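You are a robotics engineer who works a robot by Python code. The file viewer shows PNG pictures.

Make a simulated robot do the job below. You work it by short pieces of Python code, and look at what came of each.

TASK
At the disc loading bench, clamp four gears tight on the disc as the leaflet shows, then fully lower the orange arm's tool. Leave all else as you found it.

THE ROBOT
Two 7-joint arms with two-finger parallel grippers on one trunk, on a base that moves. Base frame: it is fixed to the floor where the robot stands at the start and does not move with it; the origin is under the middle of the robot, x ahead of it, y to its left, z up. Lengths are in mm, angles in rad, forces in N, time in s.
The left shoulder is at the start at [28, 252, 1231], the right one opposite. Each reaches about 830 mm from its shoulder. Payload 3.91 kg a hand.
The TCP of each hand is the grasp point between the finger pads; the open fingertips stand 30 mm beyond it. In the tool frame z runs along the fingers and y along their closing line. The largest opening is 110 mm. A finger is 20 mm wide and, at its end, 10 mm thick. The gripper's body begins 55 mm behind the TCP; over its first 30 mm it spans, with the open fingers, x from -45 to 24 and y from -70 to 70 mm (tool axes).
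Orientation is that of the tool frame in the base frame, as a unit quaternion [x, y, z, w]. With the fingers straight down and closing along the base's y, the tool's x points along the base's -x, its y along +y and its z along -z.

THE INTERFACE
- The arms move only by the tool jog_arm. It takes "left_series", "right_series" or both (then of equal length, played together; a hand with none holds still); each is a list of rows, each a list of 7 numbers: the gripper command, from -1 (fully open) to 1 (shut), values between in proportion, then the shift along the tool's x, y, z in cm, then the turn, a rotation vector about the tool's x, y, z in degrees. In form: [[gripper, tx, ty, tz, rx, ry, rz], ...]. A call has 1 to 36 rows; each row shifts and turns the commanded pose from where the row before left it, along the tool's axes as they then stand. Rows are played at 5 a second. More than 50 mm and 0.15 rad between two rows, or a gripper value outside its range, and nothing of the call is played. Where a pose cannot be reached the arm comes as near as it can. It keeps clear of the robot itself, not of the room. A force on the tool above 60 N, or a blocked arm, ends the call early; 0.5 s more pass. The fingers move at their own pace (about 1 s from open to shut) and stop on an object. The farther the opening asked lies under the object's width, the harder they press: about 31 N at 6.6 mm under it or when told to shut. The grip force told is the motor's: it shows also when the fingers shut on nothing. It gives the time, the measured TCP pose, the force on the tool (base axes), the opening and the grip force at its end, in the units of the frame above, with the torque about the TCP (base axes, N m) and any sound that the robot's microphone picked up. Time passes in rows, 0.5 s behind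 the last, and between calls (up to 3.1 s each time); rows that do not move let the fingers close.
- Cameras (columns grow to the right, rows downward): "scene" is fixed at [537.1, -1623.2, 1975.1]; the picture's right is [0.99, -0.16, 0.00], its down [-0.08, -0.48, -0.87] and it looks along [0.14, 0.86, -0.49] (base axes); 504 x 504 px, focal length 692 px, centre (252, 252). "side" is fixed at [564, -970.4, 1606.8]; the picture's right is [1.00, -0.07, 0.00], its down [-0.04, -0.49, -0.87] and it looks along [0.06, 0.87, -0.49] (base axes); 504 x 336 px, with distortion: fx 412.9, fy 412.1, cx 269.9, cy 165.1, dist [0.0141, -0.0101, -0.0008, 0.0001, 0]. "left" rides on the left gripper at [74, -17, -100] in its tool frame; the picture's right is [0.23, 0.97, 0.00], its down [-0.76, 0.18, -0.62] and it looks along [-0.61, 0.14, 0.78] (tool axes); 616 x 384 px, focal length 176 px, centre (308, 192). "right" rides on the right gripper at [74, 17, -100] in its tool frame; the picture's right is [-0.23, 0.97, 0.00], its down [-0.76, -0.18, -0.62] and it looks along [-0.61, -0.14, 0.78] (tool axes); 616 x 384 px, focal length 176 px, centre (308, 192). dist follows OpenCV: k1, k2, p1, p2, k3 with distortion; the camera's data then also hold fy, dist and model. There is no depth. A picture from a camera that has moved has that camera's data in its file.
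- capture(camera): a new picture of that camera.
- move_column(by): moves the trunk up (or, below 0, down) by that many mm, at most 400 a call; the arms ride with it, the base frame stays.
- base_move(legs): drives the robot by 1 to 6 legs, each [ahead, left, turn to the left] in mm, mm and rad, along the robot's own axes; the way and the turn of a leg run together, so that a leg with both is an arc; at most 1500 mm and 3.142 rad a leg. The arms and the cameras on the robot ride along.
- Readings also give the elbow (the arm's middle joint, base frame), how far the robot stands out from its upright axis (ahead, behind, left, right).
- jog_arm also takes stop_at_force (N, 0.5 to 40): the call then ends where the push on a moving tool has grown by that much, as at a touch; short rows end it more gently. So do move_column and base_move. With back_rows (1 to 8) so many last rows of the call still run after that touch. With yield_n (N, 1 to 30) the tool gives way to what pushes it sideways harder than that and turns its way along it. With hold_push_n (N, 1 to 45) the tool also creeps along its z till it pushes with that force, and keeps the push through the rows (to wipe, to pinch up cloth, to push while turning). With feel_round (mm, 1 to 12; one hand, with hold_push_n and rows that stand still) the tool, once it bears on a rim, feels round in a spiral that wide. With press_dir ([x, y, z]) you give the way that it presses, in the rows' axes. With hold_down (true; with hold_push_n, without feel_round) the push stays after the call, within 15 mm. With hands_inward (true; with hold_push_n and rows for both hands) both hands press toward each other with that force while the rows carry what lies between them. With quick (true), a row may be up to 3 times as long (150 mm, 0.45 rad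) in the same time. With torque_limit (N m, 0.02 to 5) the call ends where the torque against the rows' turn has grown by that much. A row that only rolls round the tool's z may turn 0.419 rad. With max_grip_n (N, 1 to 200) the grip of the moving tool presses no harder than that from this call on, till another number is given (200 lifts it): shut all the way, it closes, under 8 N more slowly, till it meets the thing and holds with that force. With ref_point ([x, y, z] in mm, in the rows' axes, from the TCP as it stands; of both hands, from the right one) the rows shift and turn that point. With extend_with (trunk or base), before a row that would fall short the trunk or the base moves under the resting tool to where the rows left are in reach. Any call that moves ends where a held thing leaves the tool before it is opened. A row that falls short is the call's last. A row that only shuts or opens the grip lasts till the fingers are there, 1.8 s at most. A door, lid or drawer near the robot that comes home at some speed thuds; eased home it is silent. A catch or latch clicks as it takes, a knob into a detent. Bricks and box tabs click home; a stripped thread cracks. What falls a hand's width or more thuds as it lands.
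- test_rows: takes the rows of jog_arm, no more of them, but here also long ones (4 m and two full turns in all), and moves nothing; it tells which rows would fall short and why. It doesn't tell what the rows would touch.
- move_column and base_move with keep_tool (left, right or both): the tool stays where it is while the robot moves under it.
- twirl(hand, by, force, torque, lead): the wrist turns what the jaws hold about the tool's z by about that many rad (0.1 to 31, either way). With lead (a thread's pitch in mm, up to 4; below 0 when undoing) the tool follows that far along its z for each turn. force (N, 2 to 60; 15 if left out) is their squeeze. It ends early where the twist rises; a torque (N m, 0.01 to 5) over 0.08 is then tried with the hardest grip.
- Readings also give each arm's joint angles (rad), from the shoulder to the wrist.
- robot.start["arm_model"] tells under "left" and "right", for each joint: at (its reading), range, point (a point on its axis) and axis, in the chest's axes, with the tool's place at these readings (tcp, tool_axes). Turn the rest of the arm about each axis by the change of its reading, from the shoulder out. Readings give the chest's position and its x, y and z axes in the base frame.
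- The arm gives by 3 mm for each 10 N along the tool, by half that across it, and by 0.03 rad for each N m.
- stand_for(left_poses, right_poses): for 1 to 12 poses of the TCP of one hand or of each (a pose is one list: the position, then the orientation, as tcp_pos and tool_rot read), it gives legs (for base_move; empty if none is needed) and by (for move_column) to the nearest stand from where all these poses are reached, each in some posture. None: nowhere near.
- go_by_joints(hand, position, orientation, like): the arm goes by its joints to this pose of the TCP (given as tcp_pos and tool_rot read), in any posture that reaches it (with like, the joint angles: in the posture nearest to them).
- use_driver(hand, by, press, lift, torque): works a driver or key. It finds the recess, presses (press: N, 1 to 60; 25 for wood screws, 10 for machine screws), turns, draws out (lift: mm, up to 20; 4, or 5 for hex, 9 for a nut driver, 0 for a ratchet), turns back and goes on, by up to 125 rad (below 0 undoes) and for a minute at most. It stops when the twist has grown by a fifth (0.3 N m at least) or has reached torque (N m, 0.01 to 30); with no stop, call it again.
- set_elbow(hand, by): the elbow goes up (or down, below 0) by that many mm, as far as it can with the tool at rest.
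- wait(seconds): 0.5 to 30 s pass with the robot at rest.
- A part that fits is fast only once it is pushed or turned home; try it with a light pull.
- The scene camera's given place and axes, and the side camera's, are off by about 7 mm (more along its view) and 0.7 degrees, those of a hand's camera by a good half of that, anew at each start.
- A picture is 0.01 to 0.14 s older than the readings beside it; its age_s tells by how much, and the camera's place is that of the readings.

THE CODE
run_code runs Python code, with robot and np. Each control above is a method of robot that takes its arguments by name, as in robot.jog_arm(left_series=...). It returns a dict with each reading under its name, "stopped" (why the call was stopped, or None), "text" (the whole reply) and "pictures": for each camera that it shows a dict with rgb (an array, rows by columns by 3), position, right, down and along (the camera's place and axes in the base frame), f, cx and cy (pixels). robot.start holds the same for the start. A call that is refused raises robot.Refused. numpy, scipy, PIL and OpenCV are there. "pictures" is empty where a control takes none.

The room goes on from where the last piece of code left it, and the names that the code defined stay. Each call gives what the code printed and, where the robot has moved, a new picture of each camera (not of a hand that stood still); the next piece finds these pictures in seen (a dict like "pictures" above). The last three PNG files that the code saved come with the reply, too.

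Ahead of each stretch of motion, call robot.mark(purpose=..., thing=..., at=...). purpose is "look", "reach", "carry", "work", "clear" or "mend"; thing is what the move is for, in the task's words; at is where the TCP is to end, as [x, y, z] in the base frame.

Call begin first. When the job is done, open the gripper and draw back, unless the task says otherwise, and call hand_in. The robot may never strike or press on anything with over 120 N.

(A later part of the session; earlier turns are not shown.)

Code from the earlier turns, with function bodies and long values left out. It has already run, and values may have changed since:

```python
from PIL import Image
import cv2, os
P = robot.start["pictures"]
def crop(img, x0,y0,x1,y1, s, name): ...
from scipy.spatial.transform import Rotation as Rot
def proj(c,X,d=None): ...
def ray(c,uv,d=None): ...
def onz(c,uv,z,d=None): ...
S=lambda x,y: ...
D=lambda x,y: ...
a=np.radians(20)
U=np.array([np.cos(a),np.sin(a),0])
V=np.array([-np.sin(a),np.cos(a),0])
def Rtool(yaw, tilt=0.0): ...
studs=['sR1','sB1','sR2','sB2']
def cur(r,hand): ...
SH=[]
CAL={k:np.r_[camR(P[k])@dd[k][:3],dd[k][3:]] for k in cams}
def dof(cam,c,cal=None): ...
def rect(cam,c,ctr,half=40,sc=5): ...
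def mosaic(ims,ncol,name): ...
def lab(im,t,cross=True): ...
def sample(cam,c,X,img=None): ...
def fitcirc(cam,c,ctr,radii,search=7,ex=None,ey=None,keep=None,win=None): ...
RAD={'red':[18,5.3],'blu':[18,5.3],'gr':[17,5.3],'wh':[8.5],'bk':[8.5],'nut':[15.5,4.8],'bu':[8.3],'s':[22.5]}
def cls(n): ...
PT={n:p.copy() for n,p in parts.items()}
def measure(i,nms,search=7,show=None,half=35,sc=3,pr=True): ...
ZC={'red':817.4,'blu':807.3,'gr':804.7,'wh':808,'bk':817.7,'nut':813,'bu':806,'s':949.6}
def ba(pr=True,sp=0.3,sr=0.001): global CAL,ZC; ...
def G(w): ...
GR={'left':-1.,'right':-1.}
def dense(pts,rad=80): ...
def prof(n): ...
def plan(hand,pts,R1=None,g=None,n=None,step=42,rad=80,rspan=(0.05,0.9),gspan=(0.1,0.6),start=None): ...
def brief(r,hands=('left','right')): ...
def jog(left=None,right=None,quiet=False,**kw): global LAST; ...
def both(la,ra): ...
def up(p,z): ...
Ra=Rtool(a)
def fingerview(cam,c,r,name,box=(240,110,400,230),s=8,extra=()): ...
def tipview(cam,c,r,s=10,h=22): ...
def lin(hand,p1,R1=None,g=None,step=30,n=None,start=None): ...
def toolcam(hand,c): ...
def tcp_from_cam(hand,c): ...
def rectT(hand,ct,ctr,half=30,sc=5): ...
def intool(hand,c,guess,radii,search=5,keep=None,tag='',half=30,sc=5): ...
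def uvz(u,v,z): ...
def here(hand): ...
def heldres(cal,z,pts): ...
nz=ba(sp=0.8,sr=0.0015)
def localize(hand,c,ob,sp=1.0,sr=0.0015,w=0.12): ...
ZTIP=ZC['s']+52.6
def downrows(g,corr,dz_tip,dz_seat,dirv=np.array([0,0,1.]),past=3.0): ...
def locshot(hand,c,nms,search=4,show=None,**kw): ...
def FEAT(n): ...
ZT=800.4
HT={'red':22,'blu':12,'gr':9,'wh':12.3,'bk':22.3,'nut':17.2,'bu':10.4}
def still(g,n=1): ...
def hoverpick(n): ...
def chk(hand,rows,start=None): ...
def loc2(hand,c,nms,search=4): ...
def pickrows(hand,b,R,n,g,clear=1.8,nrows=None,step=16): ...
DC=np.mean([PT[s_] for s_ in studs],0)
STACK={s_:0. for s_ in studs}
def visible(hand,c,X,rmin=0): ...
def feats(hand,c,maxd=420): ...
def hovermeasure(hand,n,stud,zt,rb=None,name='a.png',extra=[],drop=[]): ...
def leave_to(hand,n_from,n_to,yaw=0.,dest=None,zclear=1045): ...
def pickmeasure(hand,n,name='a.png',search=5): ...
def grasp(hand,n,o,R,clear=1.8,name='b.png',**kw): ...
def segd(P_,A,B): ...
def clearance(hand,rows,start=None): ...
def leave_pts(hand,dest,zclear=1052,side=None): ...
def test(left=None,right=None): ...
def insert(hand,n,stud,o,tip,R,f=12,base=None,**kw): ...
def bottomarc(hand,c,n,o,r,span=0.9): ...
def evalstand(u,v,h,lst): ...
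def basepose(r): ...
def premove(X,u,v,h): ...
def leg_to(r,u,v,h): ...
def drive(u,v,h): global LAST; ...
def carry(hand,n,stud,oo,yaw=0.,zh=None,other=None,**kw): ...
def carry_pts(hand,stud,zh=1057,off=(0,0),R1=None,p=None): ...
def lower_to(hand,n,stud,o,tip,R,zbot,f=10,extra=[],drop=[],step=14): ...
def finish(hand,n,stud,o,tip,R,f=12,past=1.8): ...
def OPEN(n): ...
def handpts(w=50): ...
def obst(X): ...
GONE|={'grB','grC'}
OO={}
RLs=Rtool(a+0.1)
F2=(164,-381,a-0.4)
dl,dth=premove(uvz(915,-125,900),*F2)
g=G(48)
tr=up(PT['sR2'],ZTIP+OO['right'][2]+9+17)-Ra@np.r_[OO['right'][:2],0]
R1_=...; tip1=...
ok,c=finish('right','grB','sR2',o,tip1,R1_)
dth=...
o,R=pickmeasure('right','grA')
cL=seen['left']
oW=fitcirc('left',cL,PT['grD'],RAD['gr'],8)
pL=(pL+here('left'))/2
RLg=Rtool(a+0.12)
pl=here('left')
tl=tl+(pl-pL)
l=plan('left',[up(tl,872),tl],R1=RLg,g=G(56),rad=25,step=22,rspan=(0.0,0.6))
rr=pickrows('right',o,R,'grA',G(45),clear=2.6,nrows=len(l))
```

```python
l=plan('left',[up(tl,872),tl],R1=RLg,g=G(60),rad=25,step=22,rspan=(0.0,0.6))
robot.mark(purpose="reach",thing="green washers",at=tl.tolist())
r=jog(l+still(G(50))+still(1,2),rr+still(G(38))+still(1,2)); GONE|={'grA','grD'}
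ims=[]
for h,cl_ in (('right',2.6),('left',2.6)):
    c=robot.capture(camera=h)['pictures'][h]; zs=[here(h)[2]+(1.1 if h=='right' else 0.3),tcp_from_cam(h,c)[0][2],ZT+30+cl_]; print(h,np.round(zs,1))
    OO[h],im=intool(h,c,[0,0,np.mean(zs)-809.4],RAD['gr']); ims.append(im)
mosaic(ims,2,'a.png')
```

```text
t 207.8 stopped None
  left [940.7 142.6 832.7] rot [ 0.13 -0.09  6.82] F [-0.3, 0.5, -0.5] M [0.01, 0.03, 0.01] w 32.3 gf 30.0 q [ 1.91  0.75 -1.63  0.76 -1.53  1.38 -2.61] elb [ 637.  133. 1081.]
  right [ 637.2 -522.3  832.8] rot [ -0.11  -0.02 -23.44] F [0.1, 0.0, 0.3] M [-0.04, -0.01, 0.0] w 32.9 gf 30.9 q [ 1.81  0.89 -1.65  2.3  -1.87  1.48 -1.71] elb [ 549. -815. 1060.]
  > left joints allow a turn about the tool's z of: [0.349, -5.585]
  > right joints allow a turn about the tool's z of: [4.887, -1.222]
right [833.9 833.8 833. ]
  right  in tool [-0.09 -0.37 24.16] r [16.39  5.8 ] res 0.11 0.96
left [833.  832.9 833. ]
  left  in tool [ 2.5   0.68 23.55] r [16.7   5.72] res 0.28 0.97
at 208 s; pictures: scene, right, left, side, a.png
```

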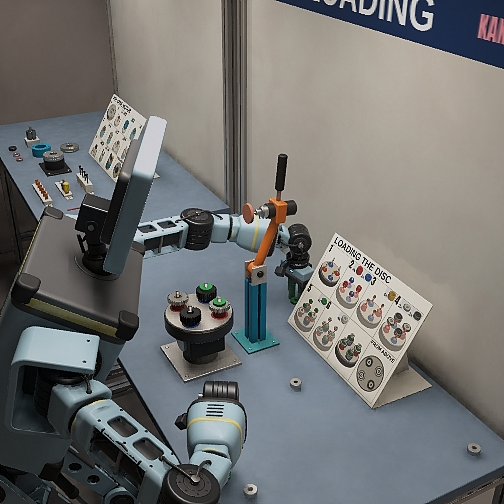

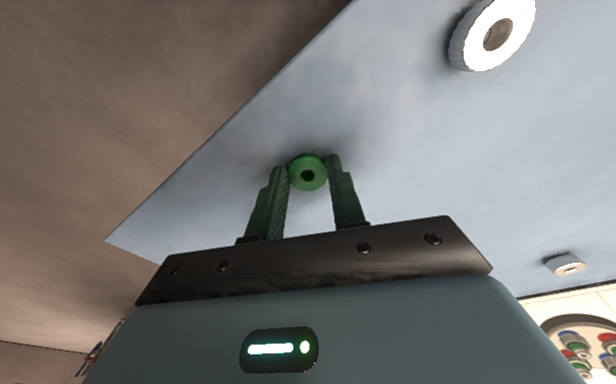

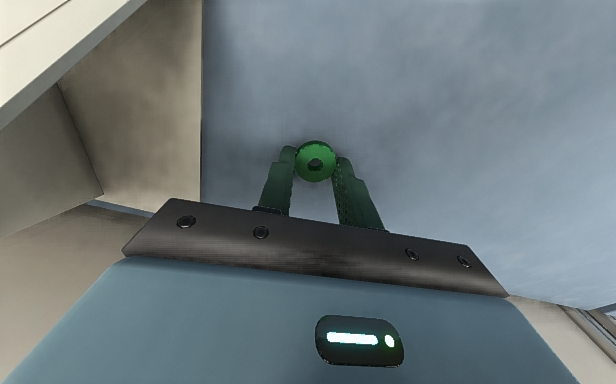

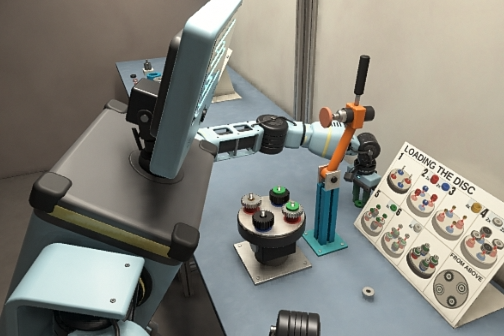

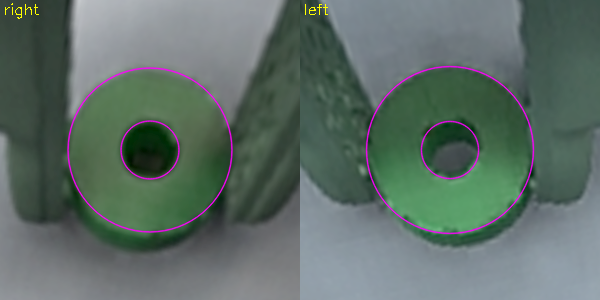

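```python
SB=(42,-385,a+0.12)
evalstand(*SB,[('right',n,y,z) for n,y,z in [('nutA',0,836),('nutA',0,900),('nutB',-0.2,836),('nutC',0,836)]+[(s_,0.0,1060) for s_ in studs]]+[('left','sR1',0.1,1056)])
dr,dth=premove(up(PT['sB1'],1063),*SB); print(dr@U,dr@V,dth)
dl,_=premove(uvz(480,30,1060),*SB); print(dl@U,dl@V)
pl,pr=here('left'),here('right')
l,rr=both(dict(pts=[up(pl,900)+10*V,uvz(860,-130,990),uvz(760,-140,1060)],R1=Rtool(a+0.1),rad=60),dict(pts=[up(pr,950),dr],R1=Rtool(a-dth),rad=90))
chk('left',l);chk('right',rr); print(test(l,rr))
```

```text
right nutA 836 0.0 [ 1.86  1.08 -1.72  2.4  -1.88  1.42 -1.67] elb 349 -883 1080 d 288
right nutA 900 0.0 [ 2.    1.1  -1.62  2.45 -1.68  1.52 -1.67] elb 348 -887 1108 d 274
right nutB 836 0.0 [ 1.89  1.57 -1.71  2.14 -1.75  1.3  -2.23] elb 207 -954 1112 d 361
right nutC 836 0.0 [ 1.93  0.41 -1.63  0.95 -1.61  1.41 -2.47] elb 463 -693 1077 d 597
right sR1 1060 0.0 [ 2.3  -0.01 -1.48  1.31 -1.37  1.71 -1.67] elb 455 -555 1201 d 544
right sB1 1060 0.0 [ 2.3   0.24 -1.48  1.59 -1.34  1.71 -1.65] elb 463 -639 1201 d 491
right sR2 1060 0.0 [ 2.27  0.16 -1.49  1.24 -1.41  1.74 -1.92] elb 465 -612 1193 d 556
right sB2 1060 0.0 [ 2.28 -0.12 -1.49  0.9  -1.43  1.74 -1.99] elb 447 -521 1193 d 603
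left sR1 1056 0.0 [ 2.28  0.4  -1.47  1.68 -1.35  1.73 -1.86] elb 374 12 1192 d 473
594.7338225035465 -589.010100234507 0.5300658503988659
750.645542187843 -253.1264979463732
left [[933, -186, 848], [930, -180, 877], [919, -169, 911], [900, -156, 941], [877, -143, 968], [850, -136, 993], [821, -134, 1017], [791, -137, 1039], [770, -139, 1053], [760, -140, 1060]]
right [[420, -709, 849], [421, -708, 883], [430, -702, 923], [448, -690, 957], [474, -672, 984], [504, -651, 1004], [534, -630, 1024], [565, -610, 1043], [585, -596, 1056], [595, -589, 1063]]
  clearance {'post': 77, 'arm': 77, 'tool': 70, 'disc': 185, 'leaf': 22, 'stacks': 145}
  clearance {'post': 249, 'arm': 258, 'tool': 224, 'disc': 214, 'leaf': 316, 'stacks': 189}
test: every row is in reach
True
at 208 s; pictures: scene, side
```

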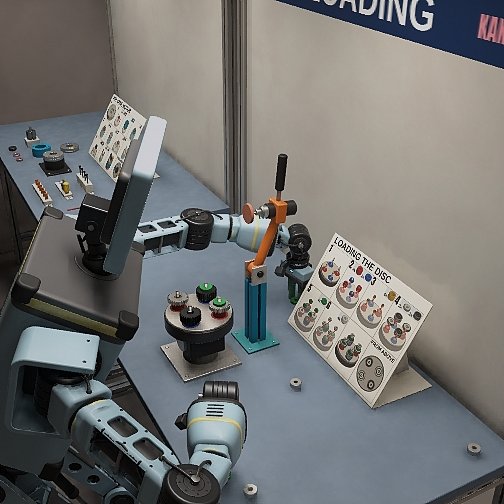

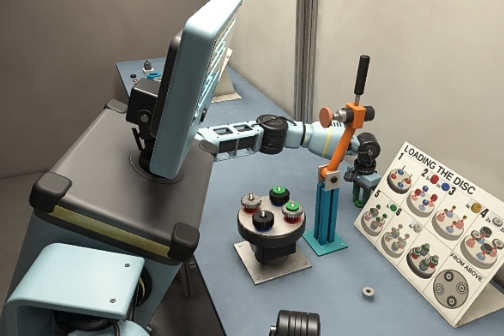

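```python
robot.mark(purpose="carry",thing="green washers",at=up(PT['sB1'],1018).tolist())
jog(l,rr); drive(*SB)
o,tip,R,c=hovermeasure('right','grA','sB1',OO['right'][2])
o[:2]=(o[:2]+OO['right'][:2])/2
```

```text
t 210.3 stopped None
  left [ 762.   131.1 1060.8] rot [0.17 0.38 5.77] F [-0.5, 0.4, -0.4] M [0.02, -0.01, -0.03] w 32.3 gf 31.0 q [ 2.34  1.31 -1.54  1.75 -1.44  1.87 -2.18] elb [ 493.  247. 1159.]
  right [ 761.5 -350.1 1062.2] rot [  0.     0.   -30.44] F [-0.3, -0.5, -0.9] M [0.02, 0.03, 0.01] w 32.9 gf 30.6 q [ 2.24  0.25 -1.43  1.59 -1.38  1.75 -1.64] elb [ 658. -634. 1190.]
  > left joints allow a turn about the tool's z of: [0.698, -5.061]
  > right joints allow a turn about the tool's z of: [5.061, -1.396]
t 212.5 stopped None
  left [ 356.8  273.5 1062. ] rot [ 0.19  0.27 36.56] F [-0.1, 0.4, -1.1] M [0.0, -0.02, 0.0] w 32.3 gf 31.4 q [ 2.34  1.31 -1.54  1.75 -1.44  1.87 -2.18] elb [  62.  237. 1158.]
  right [ 600.6 -139.2 1063.8] rot [0.   0.   0.39] F [-0.8, 0.2, 1.4] M [0.0, 0.01, 0.0] w 32.9 gf 30.8 q [ 2.24  0.25 -1.43  1.59 -1.38  1.75 -1.64] elb [ 657. -437. 1195.]
  base 40 -380 0.13
['nutA', 'tR1', 'tB2']
  loc right [ 601.88 -138.12 1064.13] rot [-0.02  0.    0.37] px [0.03 0.31 0.14]
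  right  in tool [ 0.09 -0.22 24.16] r [16.18  6.04] res 0.11 0.85
  tip in tool [ 3.05 -2.94 59.35]
at 213 s; pictures: scene, right, left, side, a.png
```

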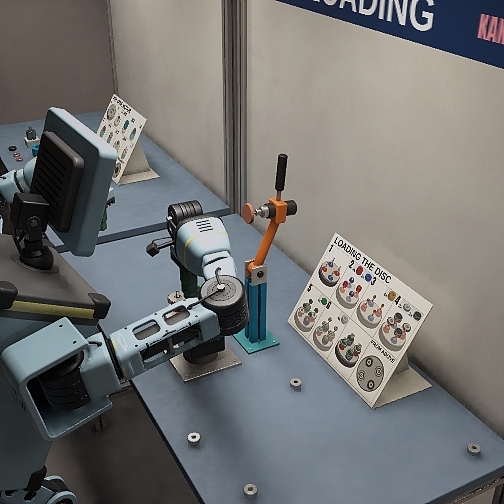

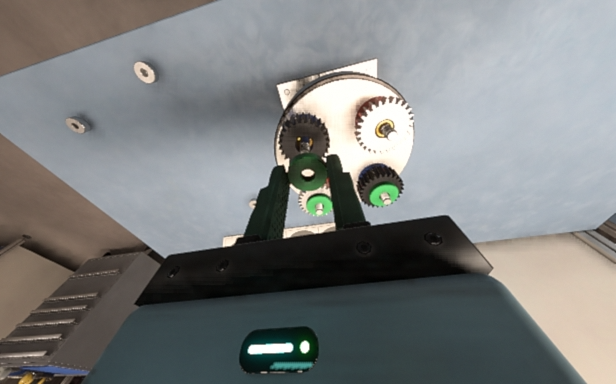

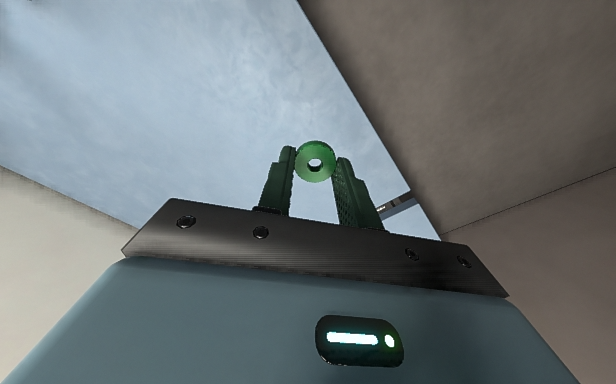

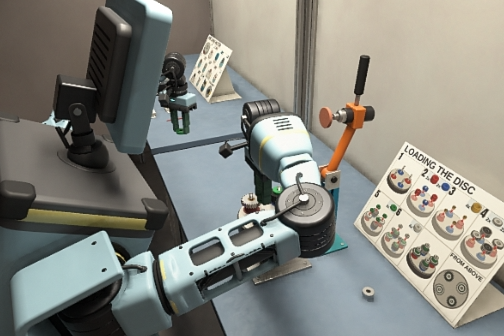

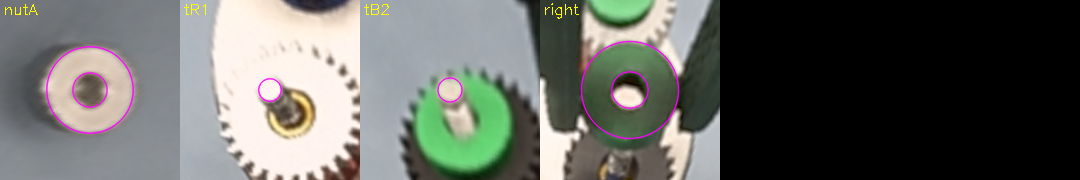

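```python
_f=feats
def feats(hand,c,maxd=520): return _f(hand,c,maxd)
o1,tip1,R1_,c=lower_to('right','grA','sB1',o,tip,R,ZTIP+4.5)
if np.linalg.norm(tip1[:2]-o[:2])<2.5:
    ok,c=finish('right','grA','sB1',o,tip1,R1_)
```

```text
t 213.6 stopped None
  right [ 599.2 -140.3 1042. ] rot [0.   0.   0.39] F [-0.6, 0.1, 0.5] M [-0.02, 0.0, 0.03] w 32.9 gf 30.9 q [ 2.21  0.26 -1.44  1.63 -1.41  1.72 -1.62] elb [ 658. -436. 1179.]
  > right joints allow a turn about the tool's z of: [4.712, -1.396]
['nutA', 'nutB', 'tR1']
  loc right [ 600.   -139.7  1042.97] rot [ 0.07 -0.01  0.37] px [0.1  0.07 0.02]
  right  in tool [ 0.31  0.19 24.16] r [16.78  6.17] res 0.23 0.92
  tip in tool [ 0.77 -2.17 38.18]
  corr [ 0.76 -1.87  0.  ] L 24.7
t 216.0 stopped None
  right [ 598.5 -142.4 1018. ] rot [ 0.27 -0.19  0.39] F [1.1, 5.2, 6.9] M [0.08, -0.03, 0.03] w 32.9 gf 30.9 q [ 2.17  0.28 -1.47  1.67 -1.45  1.69 -1.61] elb [ 662. -443. 1168.]
  > right joints allow a turn about the tool's z of: [5.061, -1.396]
  z 1019.2 expected 1018.3 rows 11
at 216 s; pictures: scene, right, side, a.png, b.png
```

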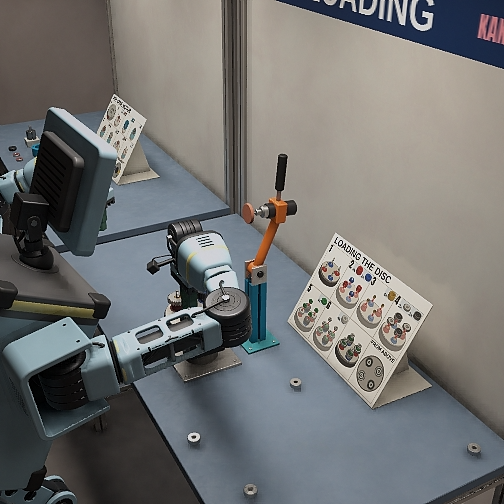

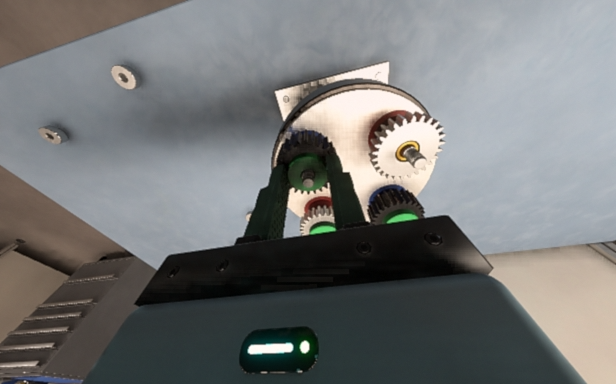

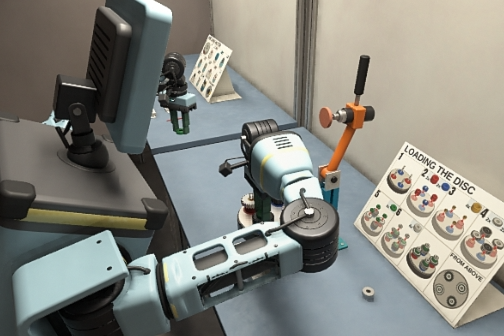

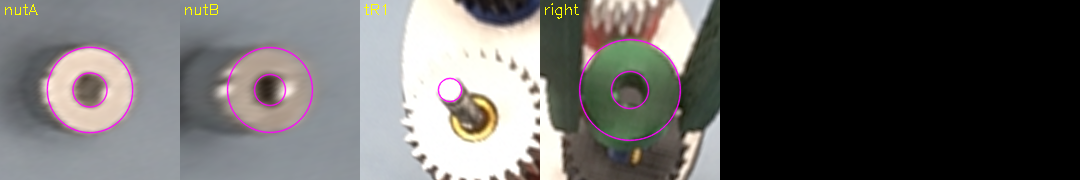

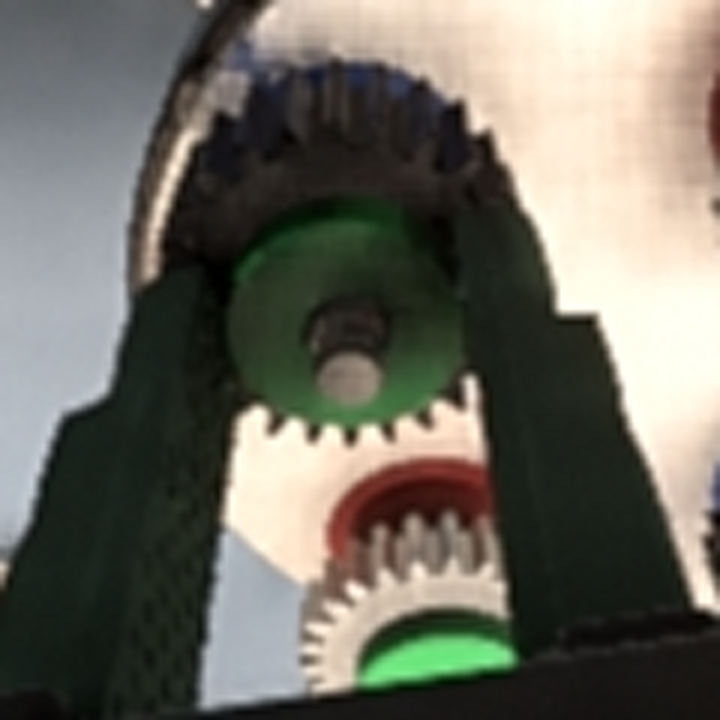

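```python
STACK['sB1']=42.6
g=G(48); GR['right']=g
tl=up(PT['sR1'],ZTIP+OO['left'][2]+9+17)-RLs@np.r_[OO['left'][:2],0]
l,rr=both(dict(pts=[tl+uvz(0,110,8),tl],R1=RLs),dict(pts=leave_pts('right',hoverpick('nutA'),1045),R1=Ra,g=G(48),rad=45,rspan=(0.2,0.85),step=36))
l=still(1)+l; rr=still(g)+rr
chk('left',l); chk('right',rr)
if test(l,rr):
    robot.mark(purpose="carry",thing="green washer",at=up(PT['sR1'],1017).tolist())
    jog(l,rr)
    o,tip,R,c=hovermeasure('left','grD','sR1',OO['left'][2],drop=['nutA'])
    o[:2]=(o[:2]+OO['left'][:2])/2
    if np.linalg.norm(tip[:2]-o[:2])<7:
        o1,tip1,R1_,c=lower_to('left','grD','sR1',o,tip,R,ZTIP+4.5,drop=['nutA'])
```

```text
left [[429, 138, 1061], [433, 124, 1061], [442, 96, 1061], [453, 62, 1061], [464, 27, 1062], [475, -8, 1062], [486, -43, 1062], [496, -77, 1062], [506, -113, 1062], [512, -148, 1061], [517, -185, 1059], [518, -221, 1057], [518, -245, 1055], [518, -257, 1054]]
right [[514, -339, 1018], [514, -339, 1032], [509, -350, 1055], [495, -381, 1059], [482, -412, 1054], [469, -442, 1042], [458, -468, 1024], [446, -495, 1005], [435, -521, 986], [424, -547, 967], [413, -571, 945], [408, -583, 914], [407, -585, 891], [407, -585, 880]]
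  clearance {'post': 162, 'arm': 172, 'tool': 111, 'disc': 157, 'leaf': 394, 'stacks': 97}
  clearance {'post': 155, 'arm': 174, 'tool': 116, 'disc': 120, 'leaf': 385, 'stacks': 60}
test: every row is in reach
t 219.9 stopped None
  left [ 574.9  -65.5 1054.7] rot [-0.11 -0.02  5.88] F [-0.3, -0.1, -0.9] M [0.01, 0.0, 0.01] w 32.3 gf 31.5 q [ 2.29  0.38 -1.52  1.65 -1.34  1.69 -1.87] elb [ 346.  136. 1202.]
  right [ 582.3 -412.8  876. ] rot [-0.45 -0.08 -0.08] F [0.6, 0.0, -0.6] M [0.0, -0.01, 0.01] w 48.0 gf 0.1 q [ 1.86  1.13 -1.58  2.45 -1.77  1.52 -1.68] elb [ 626. -716. 1089.]
  > left joints allow a turn about the tool's z of: [1.047, -5.236]
  > right joints allow a turn about the tool's z of: [4.712, -1.222]
['nutC', 'tB1']
  loc left [ 574.94  -66.32 1054.95] rot [-0.09  0.01  5.75] px [0.03 0.01]
  left  in tool [ 1.76  0.49 23.55] r [16.33  6.09] res 0.19 0.93
  tip in tool [ 1.47  2.41 50.16]
t 220.9 stopped None
  left [ 576.   -64.5 1041.7] rot [-0.11 -0.02  5.65] F [0.6, -0.2, 0.2] M [-0.03, 0.0, 0.01] w 32.3 gf 30.6 q [ 2.27  0.38 -1.53  1.66 -1.36  1.67 -1.87] elb [ 348.  138. 1191.]
  > left joints allow a turn about the tool's z of: [1.047, -5.236]
['nutC', 'tB1']
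  loc left [ 575.6   -64.73 1042.47] rot [-0.06  0.03  5.65] px [0.03 0.  ]
  left  in tool [ 1.69  0.51 23.55] r [16.4   6.03] res 0.21 0.85
  tip in tool [ 2.76  1.23 37.69]
at 221 s; pictures: scene, right, left, side, a.png
```

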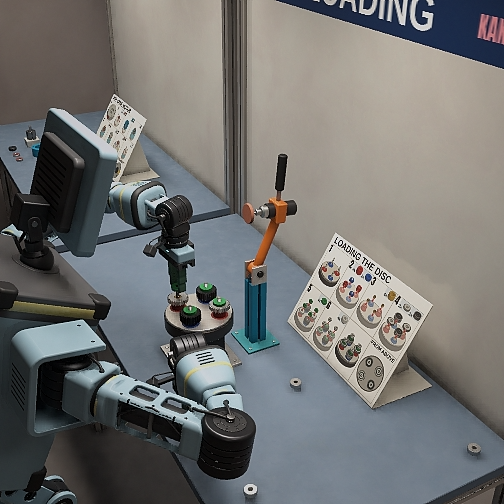

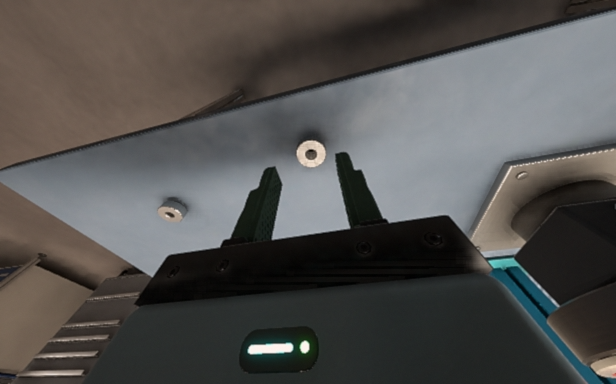

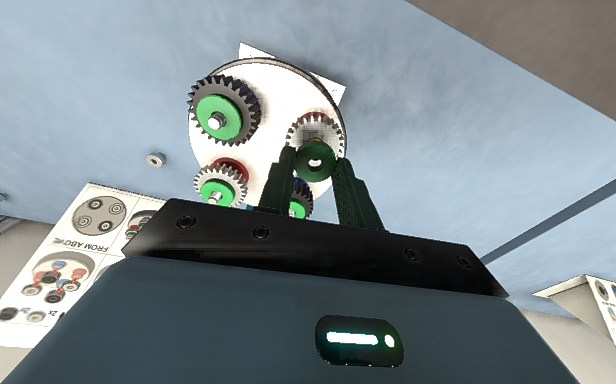

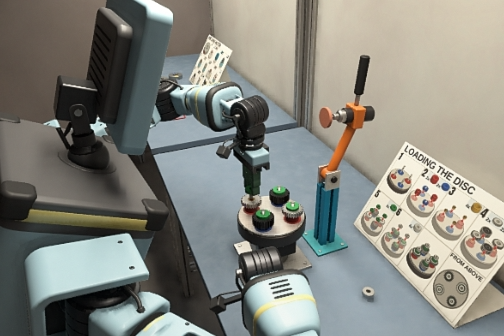

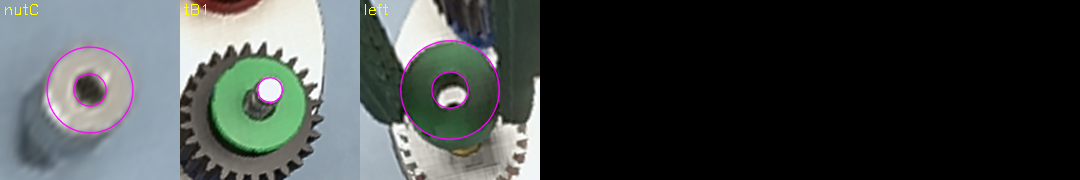

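```python
o[:2]=[2.05,0.75]
ok,c=finish('left','grD','sR1',o,tip1,R1_)
RAD['nut']=[14.4,5.7]
oN,RN=pickmeasure('right','nutA')
crop(robot.capture(camera='right')['pictures']['right']['rgb'],140,125,340,235,6,'c.png')
```

```text
corr [0.72 0.47 0.  ] L 24.8
t 223.2 stopped None
  left [ 575.4  -64.2 1016.9] rot [-0.04  0.23  5.65] F [-2.8, 0.9, 4.9] M [0.07, 0.11, -0.02] w 32.3 gf 31.2 q [ 2.23  0.39 -1.55  1.68 -1.4   1.64 -1.87] elb [ 347.  141. 1182.]
  > left joints allow a turn about the tool's z of: [1.047, -5.411]
  z 1016.6 expected 1017.7 rows 11
['nutB', 'nutA']
  loc right [ 583.26 -412.94  878.74] rot [-0.39 -0.08 -0.08] px [0.04 0.04]
  right  in tool [-0.42  3.02 61.12] r [14.2   5.77] res 0.11 1.0
  model [-0.47  3.03 61.12]
at 223 s; pictures: scene, left, side, b.png, a.png, c.png
```

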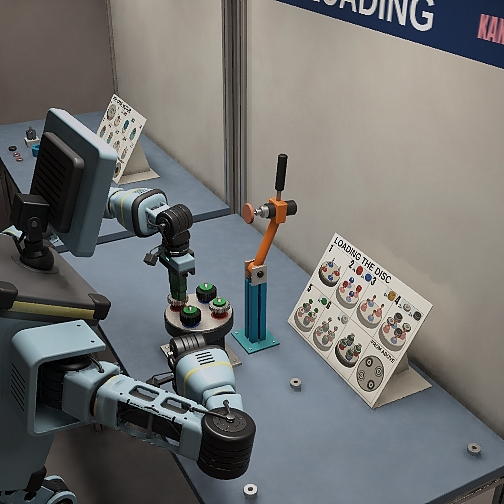

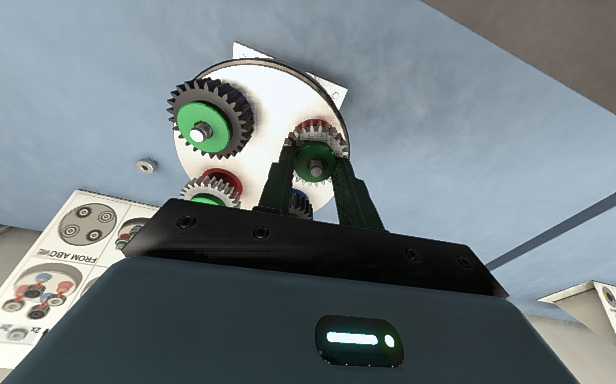

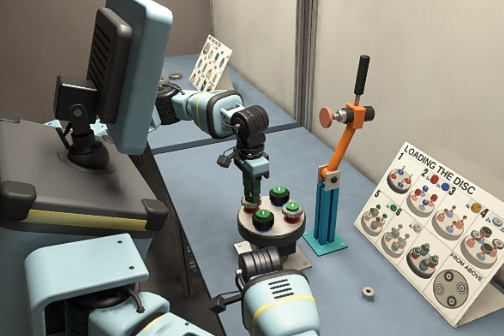

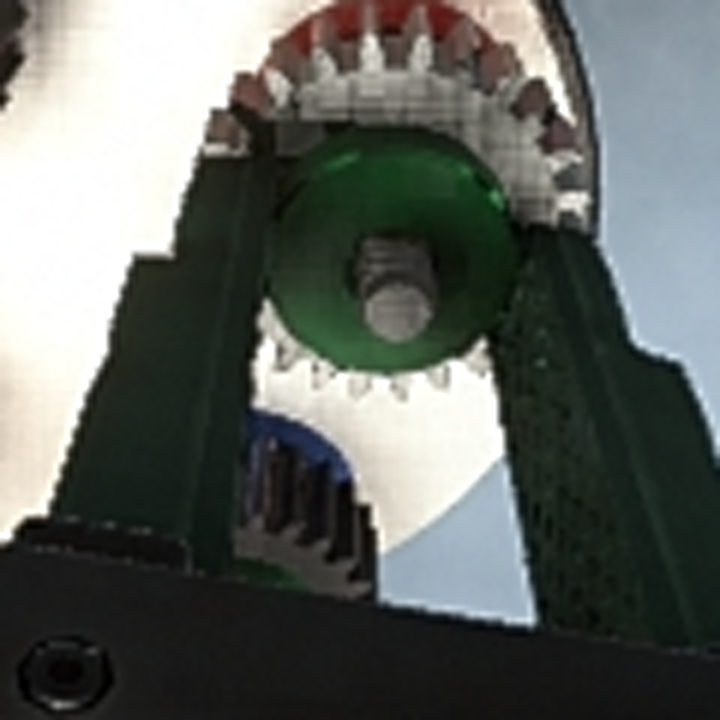

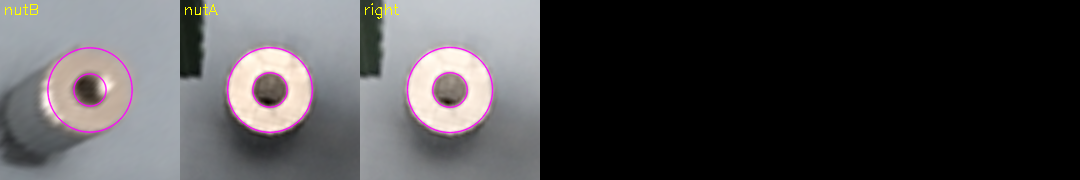

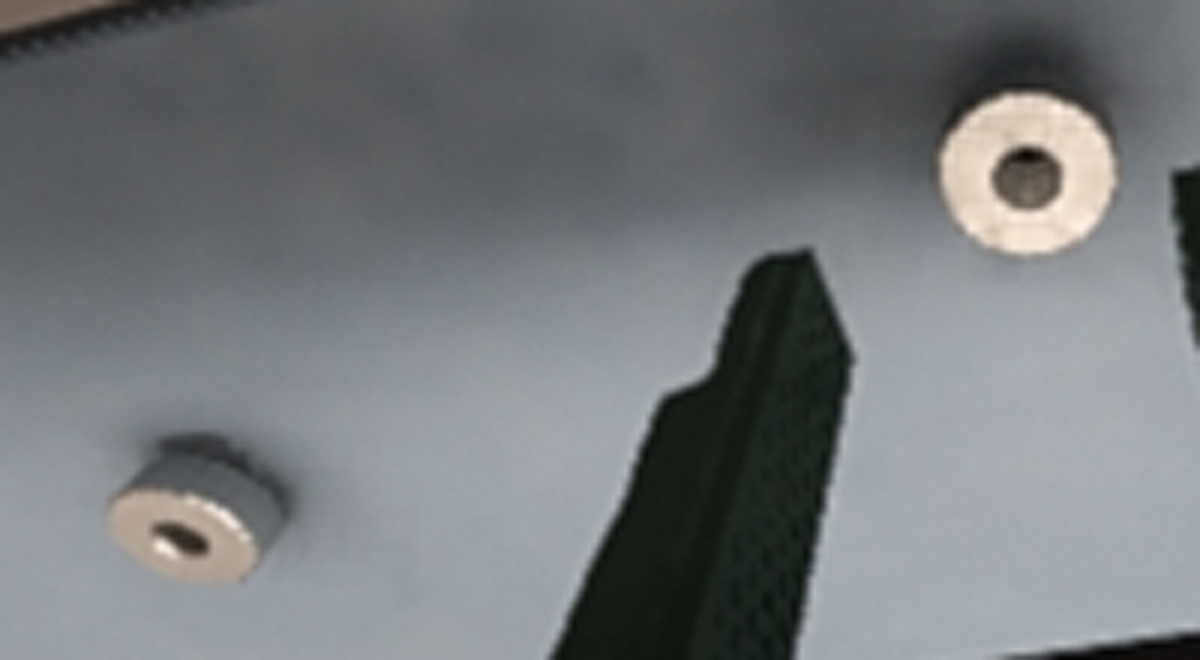

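```python
STACK['sR1']=42.6
ct=toolcam('right',robot.capture(camera='right')['pictures']['right'])
for zz in (30,31.2):
    print(zz,[onz(ct,uv,zz,dof('right',ct)).round(2) for uv in [(140+812/6,125+247/6),(140+855/6,125+358/6),(140+1172/6,125+172/6)]])
g=G(48); GR['left']=g; pl=here('left')
PARKL=uvz(440,0,1075)
l=still(g)+plan('left',[up(pl,1062),PARKL],R1=Ra,rad=45)
dR=np.degrees(Rot.from_matrix(RN.T@Ra).as_rotvec()); print(dR)
rr=pickrows('right',oN,RN,'nutA',G(42),clear=5.5,nrows=5)
for x in rr: x[4:7]=list(map(float,dR/len(rr)))
rr+=still(rr[-1][0],len(l)-len(rr))
if test(l,rr):
    robot.mark(purpose="reach",thing="knurled nut",at=up(PT['nutA'],836).tolist())
    jog(l,rr)
    o,R=pickmeasure('right','nutA')
```

```text
30 [array([ 11.56, -25.12,  30.  ]), array([ -7.85, -25.35,  30.  ]), array([11.52, 24.78, 30.  ])]
31.2 [array([ 10.94, -25.54,  31.2 ]), array([ -8.66, -25.77,  31.2 ]), array([10.9 , 24.83, 31.2 ])]
[-0.389 -0.058 -0.082]
  clearance {'post': 144, 'arm': 162, 'tool': 110, 'disc': 119, 'leaf': 375, 'stacks': 59}
  clearance {'post': 327, 'arm': 350, 'tool': 346, 'disc': 156, 'leaf': 406, 'stacks': 166}
test: every row is in reach
t 226.0 stopped None
  left [ 412.8  150.9 1072.7] rot [-0.24 -0.62  0.04] F [0.0, -0.2, -0.4] M [0.03, 0.03, -0.01] w 48.4 gf 0.1 q [ 2.31  1.11 -1.44  1.95 -1.33  1.84 -2.39] elb [ 132.  239. 1170.]
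  right [ 580.6 -410.1  834.6] rot [ 0.07  0.25 -0.08] F [-0.3, -0.1, 0.2] M [0.02, 0.02, -0.04] w 41.9 gf 0.0 q [ 1.76  1.11 -1.63  2.41 -1.9   1.45 -1.68] elb [ 628. -715. 1068.]
  > left joints allow a turn about the tool's z of: [0.524, -5.411]
  > right joints allow a turn about the tool's z of: [4.712, -1.396]
['nutB', 'nutA']
  loc right [ 582.74 -408.14  836.51] rot [ 0.09  0.11 -0.09] px [0.04 0.01]
  right  in tool [ 0.74 -1.99 18.9 ] r [14.14  6.12] res 0.18 0.89
  model [ 0.72 -2.12 18.9 ]
at 226 s; pictures: scene, right, left, side, a.png
```

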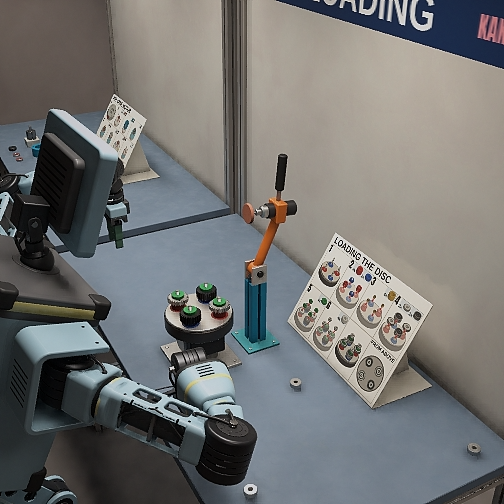

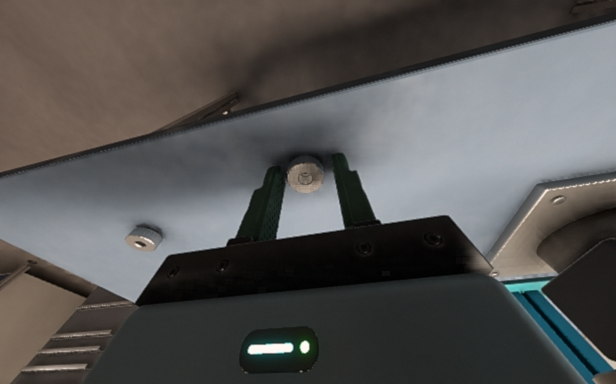

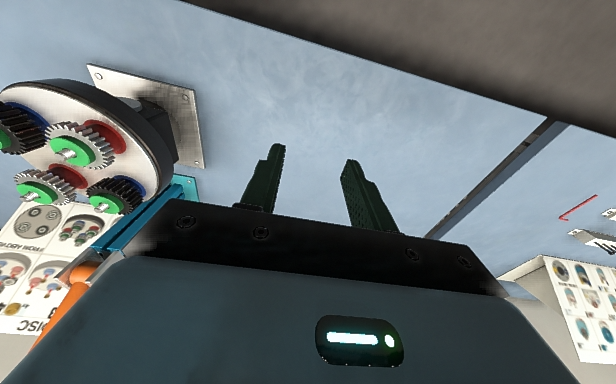

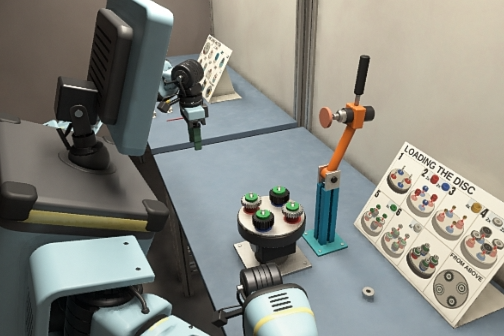

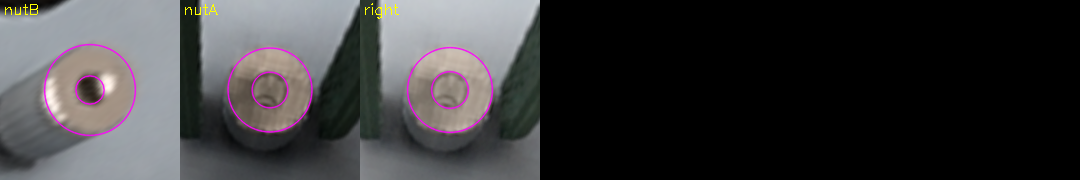

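```python
robot.mark(purpose="reach",thing="knurled nut",at=up(PT['nutA'],836).tolist())
r=jog(right=still(G(35))+still(1)); GONE.add('nutA')
c=robot.capture(camera='right')['pictures']['right']
oo,im=intool('right',c,[0.7,0,18.9],RAD['nut'])
def onv(cam,uv,v):
    c=P[cam]; p,d=ray(c,uv,dof(cam,c)); X=p+d*(v-p@V)/(d@V); return np.array([X@U,X@V,X[2]]).round(1)
for nm,s1,s2,v in [('wheel face',S(351,219),D(440,310),-298),('wheel bottom',S(356,250),D(445,351),-300),('bolt',S(391,403),D(476,557),-328),('htop',S(458,46),D(600,66),-298),('hbot',S(450,148),D(575,210),-298),('block top',S(444,184),D(566,261),-298),('motor end',S(490,201),D(626,291),-298)]:
    print(nm,onv(*s1,v),onv(*s2,v))
sd=seen['side']; crop(sd['rgb'],300,45,400,205,7,'a.png'); crop(seen['scene']['rgb'],230,145,310,295,8,'b.png')
```

```text
t 227.0 stopped None
  right [ 580.8 -410.1  834.5] rot [ 0.07  0.25 -0.08] F [-0.5, 0.8, -0.2] M [-0.03, 0.0, 0.01] w 28.7 gf 30.8 q [ 1.76  1.1  -1.63  2.41 -1.9   1.45 -1.68] elb [ 628. -715. 1068.]
  > right joints allow a turn about the tool's z of: [4.712, -1.396]
  right  in tool [ 0.48 -0.49 18.9 ] r [14.4   5.89] res 0.17 0.85
wheel face [ 700.6 -298.  1205.6] [ 702.1 -298.  1203.8]
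wheel bottom [ 704.4 -300.  1176.2] [ 706.6 -300.  1176. ]
bolt [ 724.6 -328.  1032.9] [ 724.2 -328.  1034.9]
htop [ 802.2 -298.  1343. ] [ 802.1 -298.  1343.8]
hbot [ 796.9 -298.  1251.2] [ 795.5 -298.  1254.7]
block top [ 791.8 -298.  1218.4] [ 793.  -298.  1221.2]
motor end [ 839.3 -298.  1191.6] [ 843.2 -298.  1192.1]
at 227 s; pictures: scene, right, side, a.png, b.png
```

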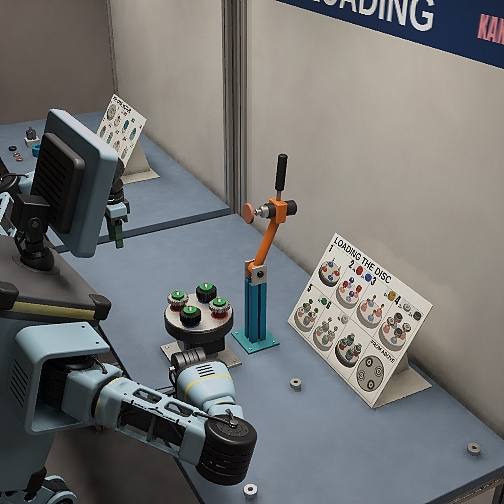

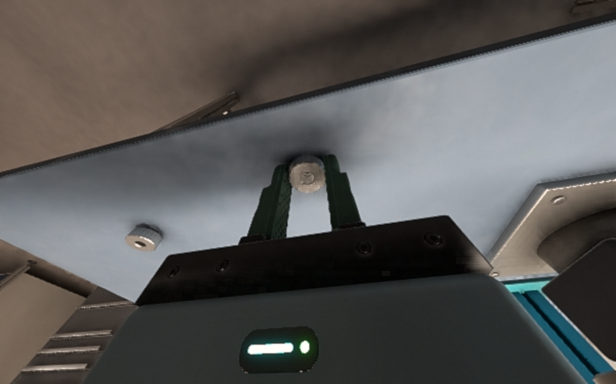

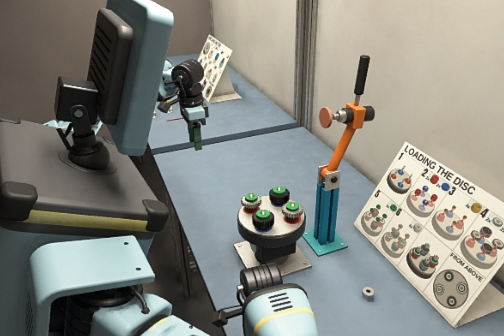

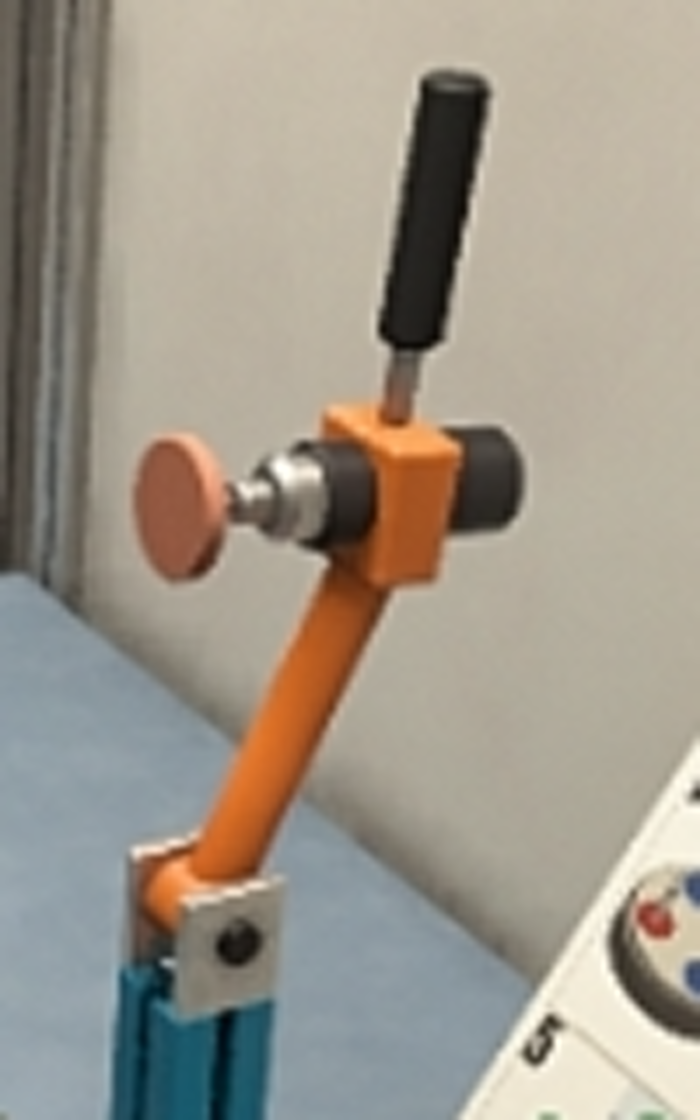

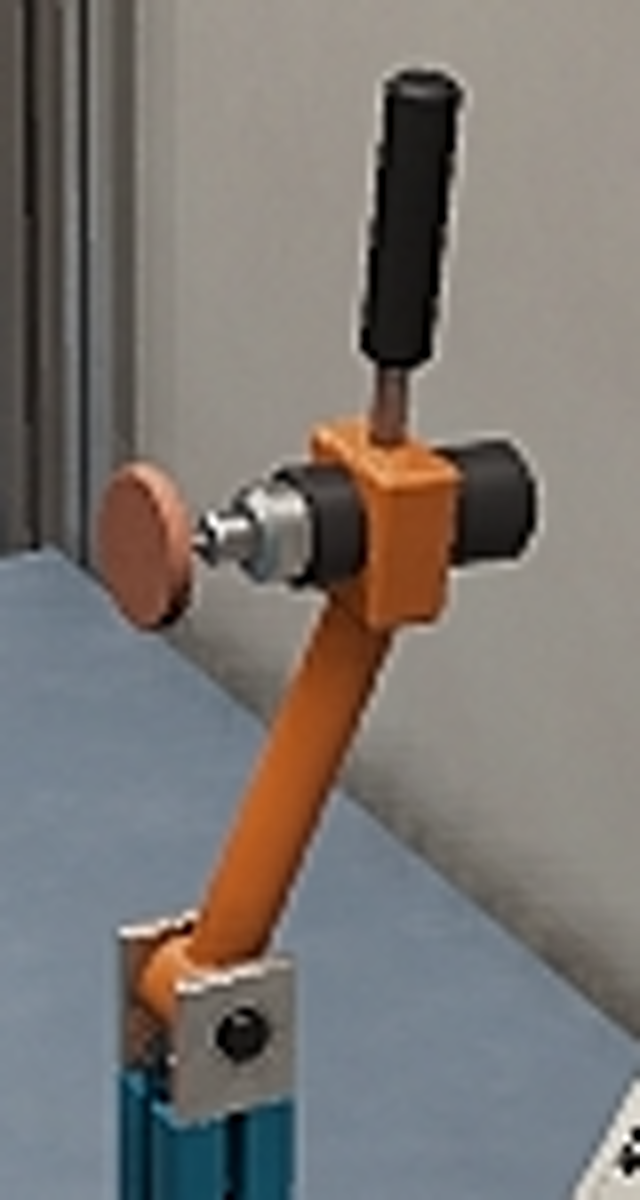

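```python
def rimedges(hand,c,r0=87.5,win=3.0):
    th=np.linspace(0,2*np.pi,120,endpoint=False); out=[]; p=np.array(c['position'])
    for t in th:
        d=np.array([np.cos(t),np.sin(t),0]); X=DC+d*r0
        if not visible(hand,c,X,4): continue
        hid=False
        for z in (963,974,986,1000):
            Y=p+(X-p)*(z-p[2])/(X[2]-p[2])
            for s_ in studs:
                if STACK[s_]>0 and np.linalg.norm((Y-PT[s_])[:2])<(34 if z<990 else 22): hid=True
        if hid: continue
        if (p-X)[:2]@d[:2]<-10: continue   # far side: edge against the bench, not the dark ring
        tt=np.linspace(-win,win,31); I=sample(hand,c,X+tt[:,None]*d).mean(-1); g=np.gradient(I,tt); k=g.argmin()
        if 0<k<30 and g[k]<-12: out.append(proj(c,X+tt[k]*d,dof(hand,c))[0])
    return np.array(out)
def rimrad(hand,c,E,x):
    return np.array([np.linalg.norm((onz(c,uv,ZC['s'],dof(hand,c,CAL[hand]+x))-DC)[:2]) for uv in E])
_S=dict(STACK); STACK.update({s_:0 for s_ in studs})
for i in (4,10,11):
    s_=SH[i]; E=rimedges(s_['cam'],s_['c']); 
    if len(E): rr_=rimrad(s_['cam'],s_['c'],E,nz[i]); print(i,s_['cam'],len(E),np.median(rr_).round(2),rr_.std().round(2),rr_.round(1))
STACK.update(_S)
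o,tip,R,c=carry('right','nutA','sR1',oo,yaw=0.0,zh=ZTIP+36+16)
E=rimedges('right',c); print(rimrad('right',c,E,np.zeros(6)).round(1))
```

```text
4 left 32 87.11 0.82 [87.4 87.8 88.2 87.6 86.8 87.4 88.2 88.4 88.3 86.7 87.1 87.7 87.1 86.9 87.  87.  87.4 86.8 87.2 86.8 86.9 87.1 86.5 86.9 89.6 89.6 86.8 89.3 87.7 86.9 86.7
 86.7]
10 left 36 87.89 0.82 [87.6 87.9 88.3 88.5 88.3 88.7 88.7 88.5 89.5 89.5 89.9 87.3 86.9 86.9 87.  88.  87.  86.8 87.9 88.1 87.9 88.2 88.2 88.1 88.7 87.  87.2 86.9 87.1 86.8 88.4
 87.9 87.3 87.  86.9 87.3]
right [[406, -584, 850], [406, -584, 882], [407, -578, 922], [412, -564, 958], [420, -540, 989], [430, -511, 1014], [441, -478, 1034], [453, -443, 1049], [465, -407, 1058], [478, -369, 1062], [491, -332, 1061], [504, -294, 1059], [512, -269, 1057], [516, -256, 1057]]
  clearance {'post': 169, 'arm': 180, 'tool': 113, 'disc': 142, 'leaf': 402, 'stacks': 93}
test: every row is in reach
t 230.2 stopped None
  right [ 573.2  -64.9 1057.9] rot [ 0.15 -0.21  0.39] F [0.2, 0.1, -1.6] M [0.0, 0.01, -0.01] w 28.7 gf 30.9 q [ 2.26  0.01 -1.44  1.34 -1.41  1.74 -1.66] elb [ 624. -365. 1193.]
  > right joints allow a turn about the tool's z of: [5.061, -1.222]
['tB1']
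  loc right [ 573.76  -64.03 1058.16] rot [ 0.13 -0.25  0.35] px [0.]
  right  in tool [ 0.59 -0.34 18.9 ] r [14.34  5.8 ] res 0.11 0.92
  tip in tool [ 1.67 -0.39 53.37]
[87.5 87.5 87.1 87.5 86.5 86.5 86.9 86.3 86.5 86.5 86.3 86.3 86.1 86.3 86.1 86.5 86.3 86.1 86.3 86.3 86.5 86.3 86.3 86.3 86.1]
at 230 s; pictures: scene, right, side, a.png
```

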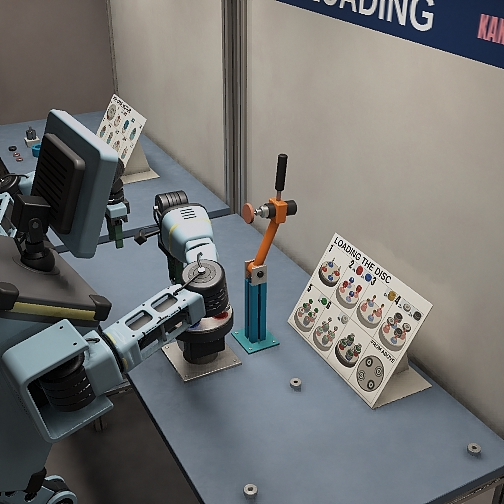

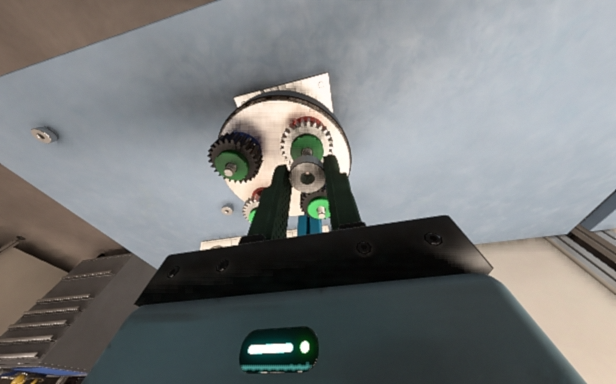

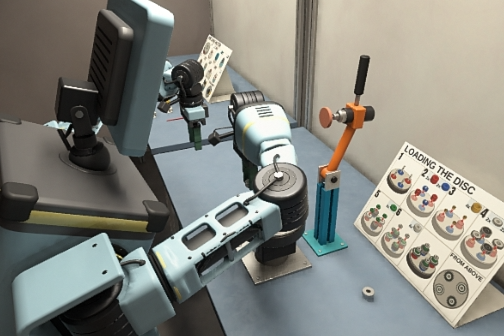

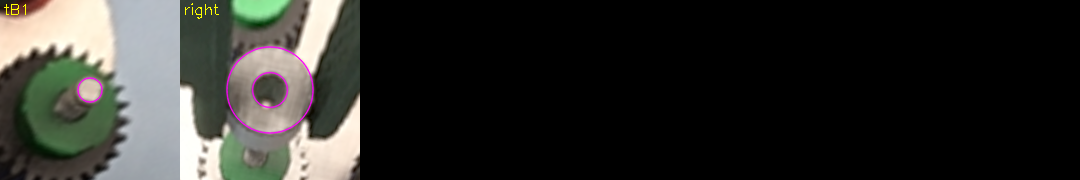

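```python
o,tip,R,c=hovermeasure('right','nutA','sR1',oo[2],extra=['tB2','nutC','nutB'])
sd=seen['side']; x0,y0,s=180,80,8
im=cv2.resize(np.ascontiguousarray(sd['rgb'][y0:y0+130,x0:x0+140]),None,fx=s,fy=s,interpolation=cv2.INTER_CUBIC)
p_,R_=tcp_from_cam('right',c)
for x in (0,50,75,100,125):
    for z in (-50,-75,-100,-125,-150,-175):
        uv=(proj(sd,p_+R_@[x,17,z],dof('side',sd))[0]-[x0,y0])*s; cv2.drawMarker(im,tuple(uv.round().astype(int).tolist()),(255,0,255),0,8,1)
        if x in(100,0): cv2.putText(im,f'{x},{z}',tuple((uv+[5,0]).round().astype(int).tolist()),0,0.4,(255,255,0),1)
Image.fromarray(im).save('b.png')
```

```text
['tB1', 'tB2', 'nutC', 'nutB']
  loc right [ 573.54  -63.76 1058.27] rot [ 0.02 -0.24  0.25] px [0.16 0.28 0.1  0.08]
  right  in tool [ 0.59 -0.33 18.9 ] r [14.35  5.77] res 0.11 0.93
  tip in tool [ 1.52 -0.63 53.48]
at 230 s; pictures: a.png, b.png
```

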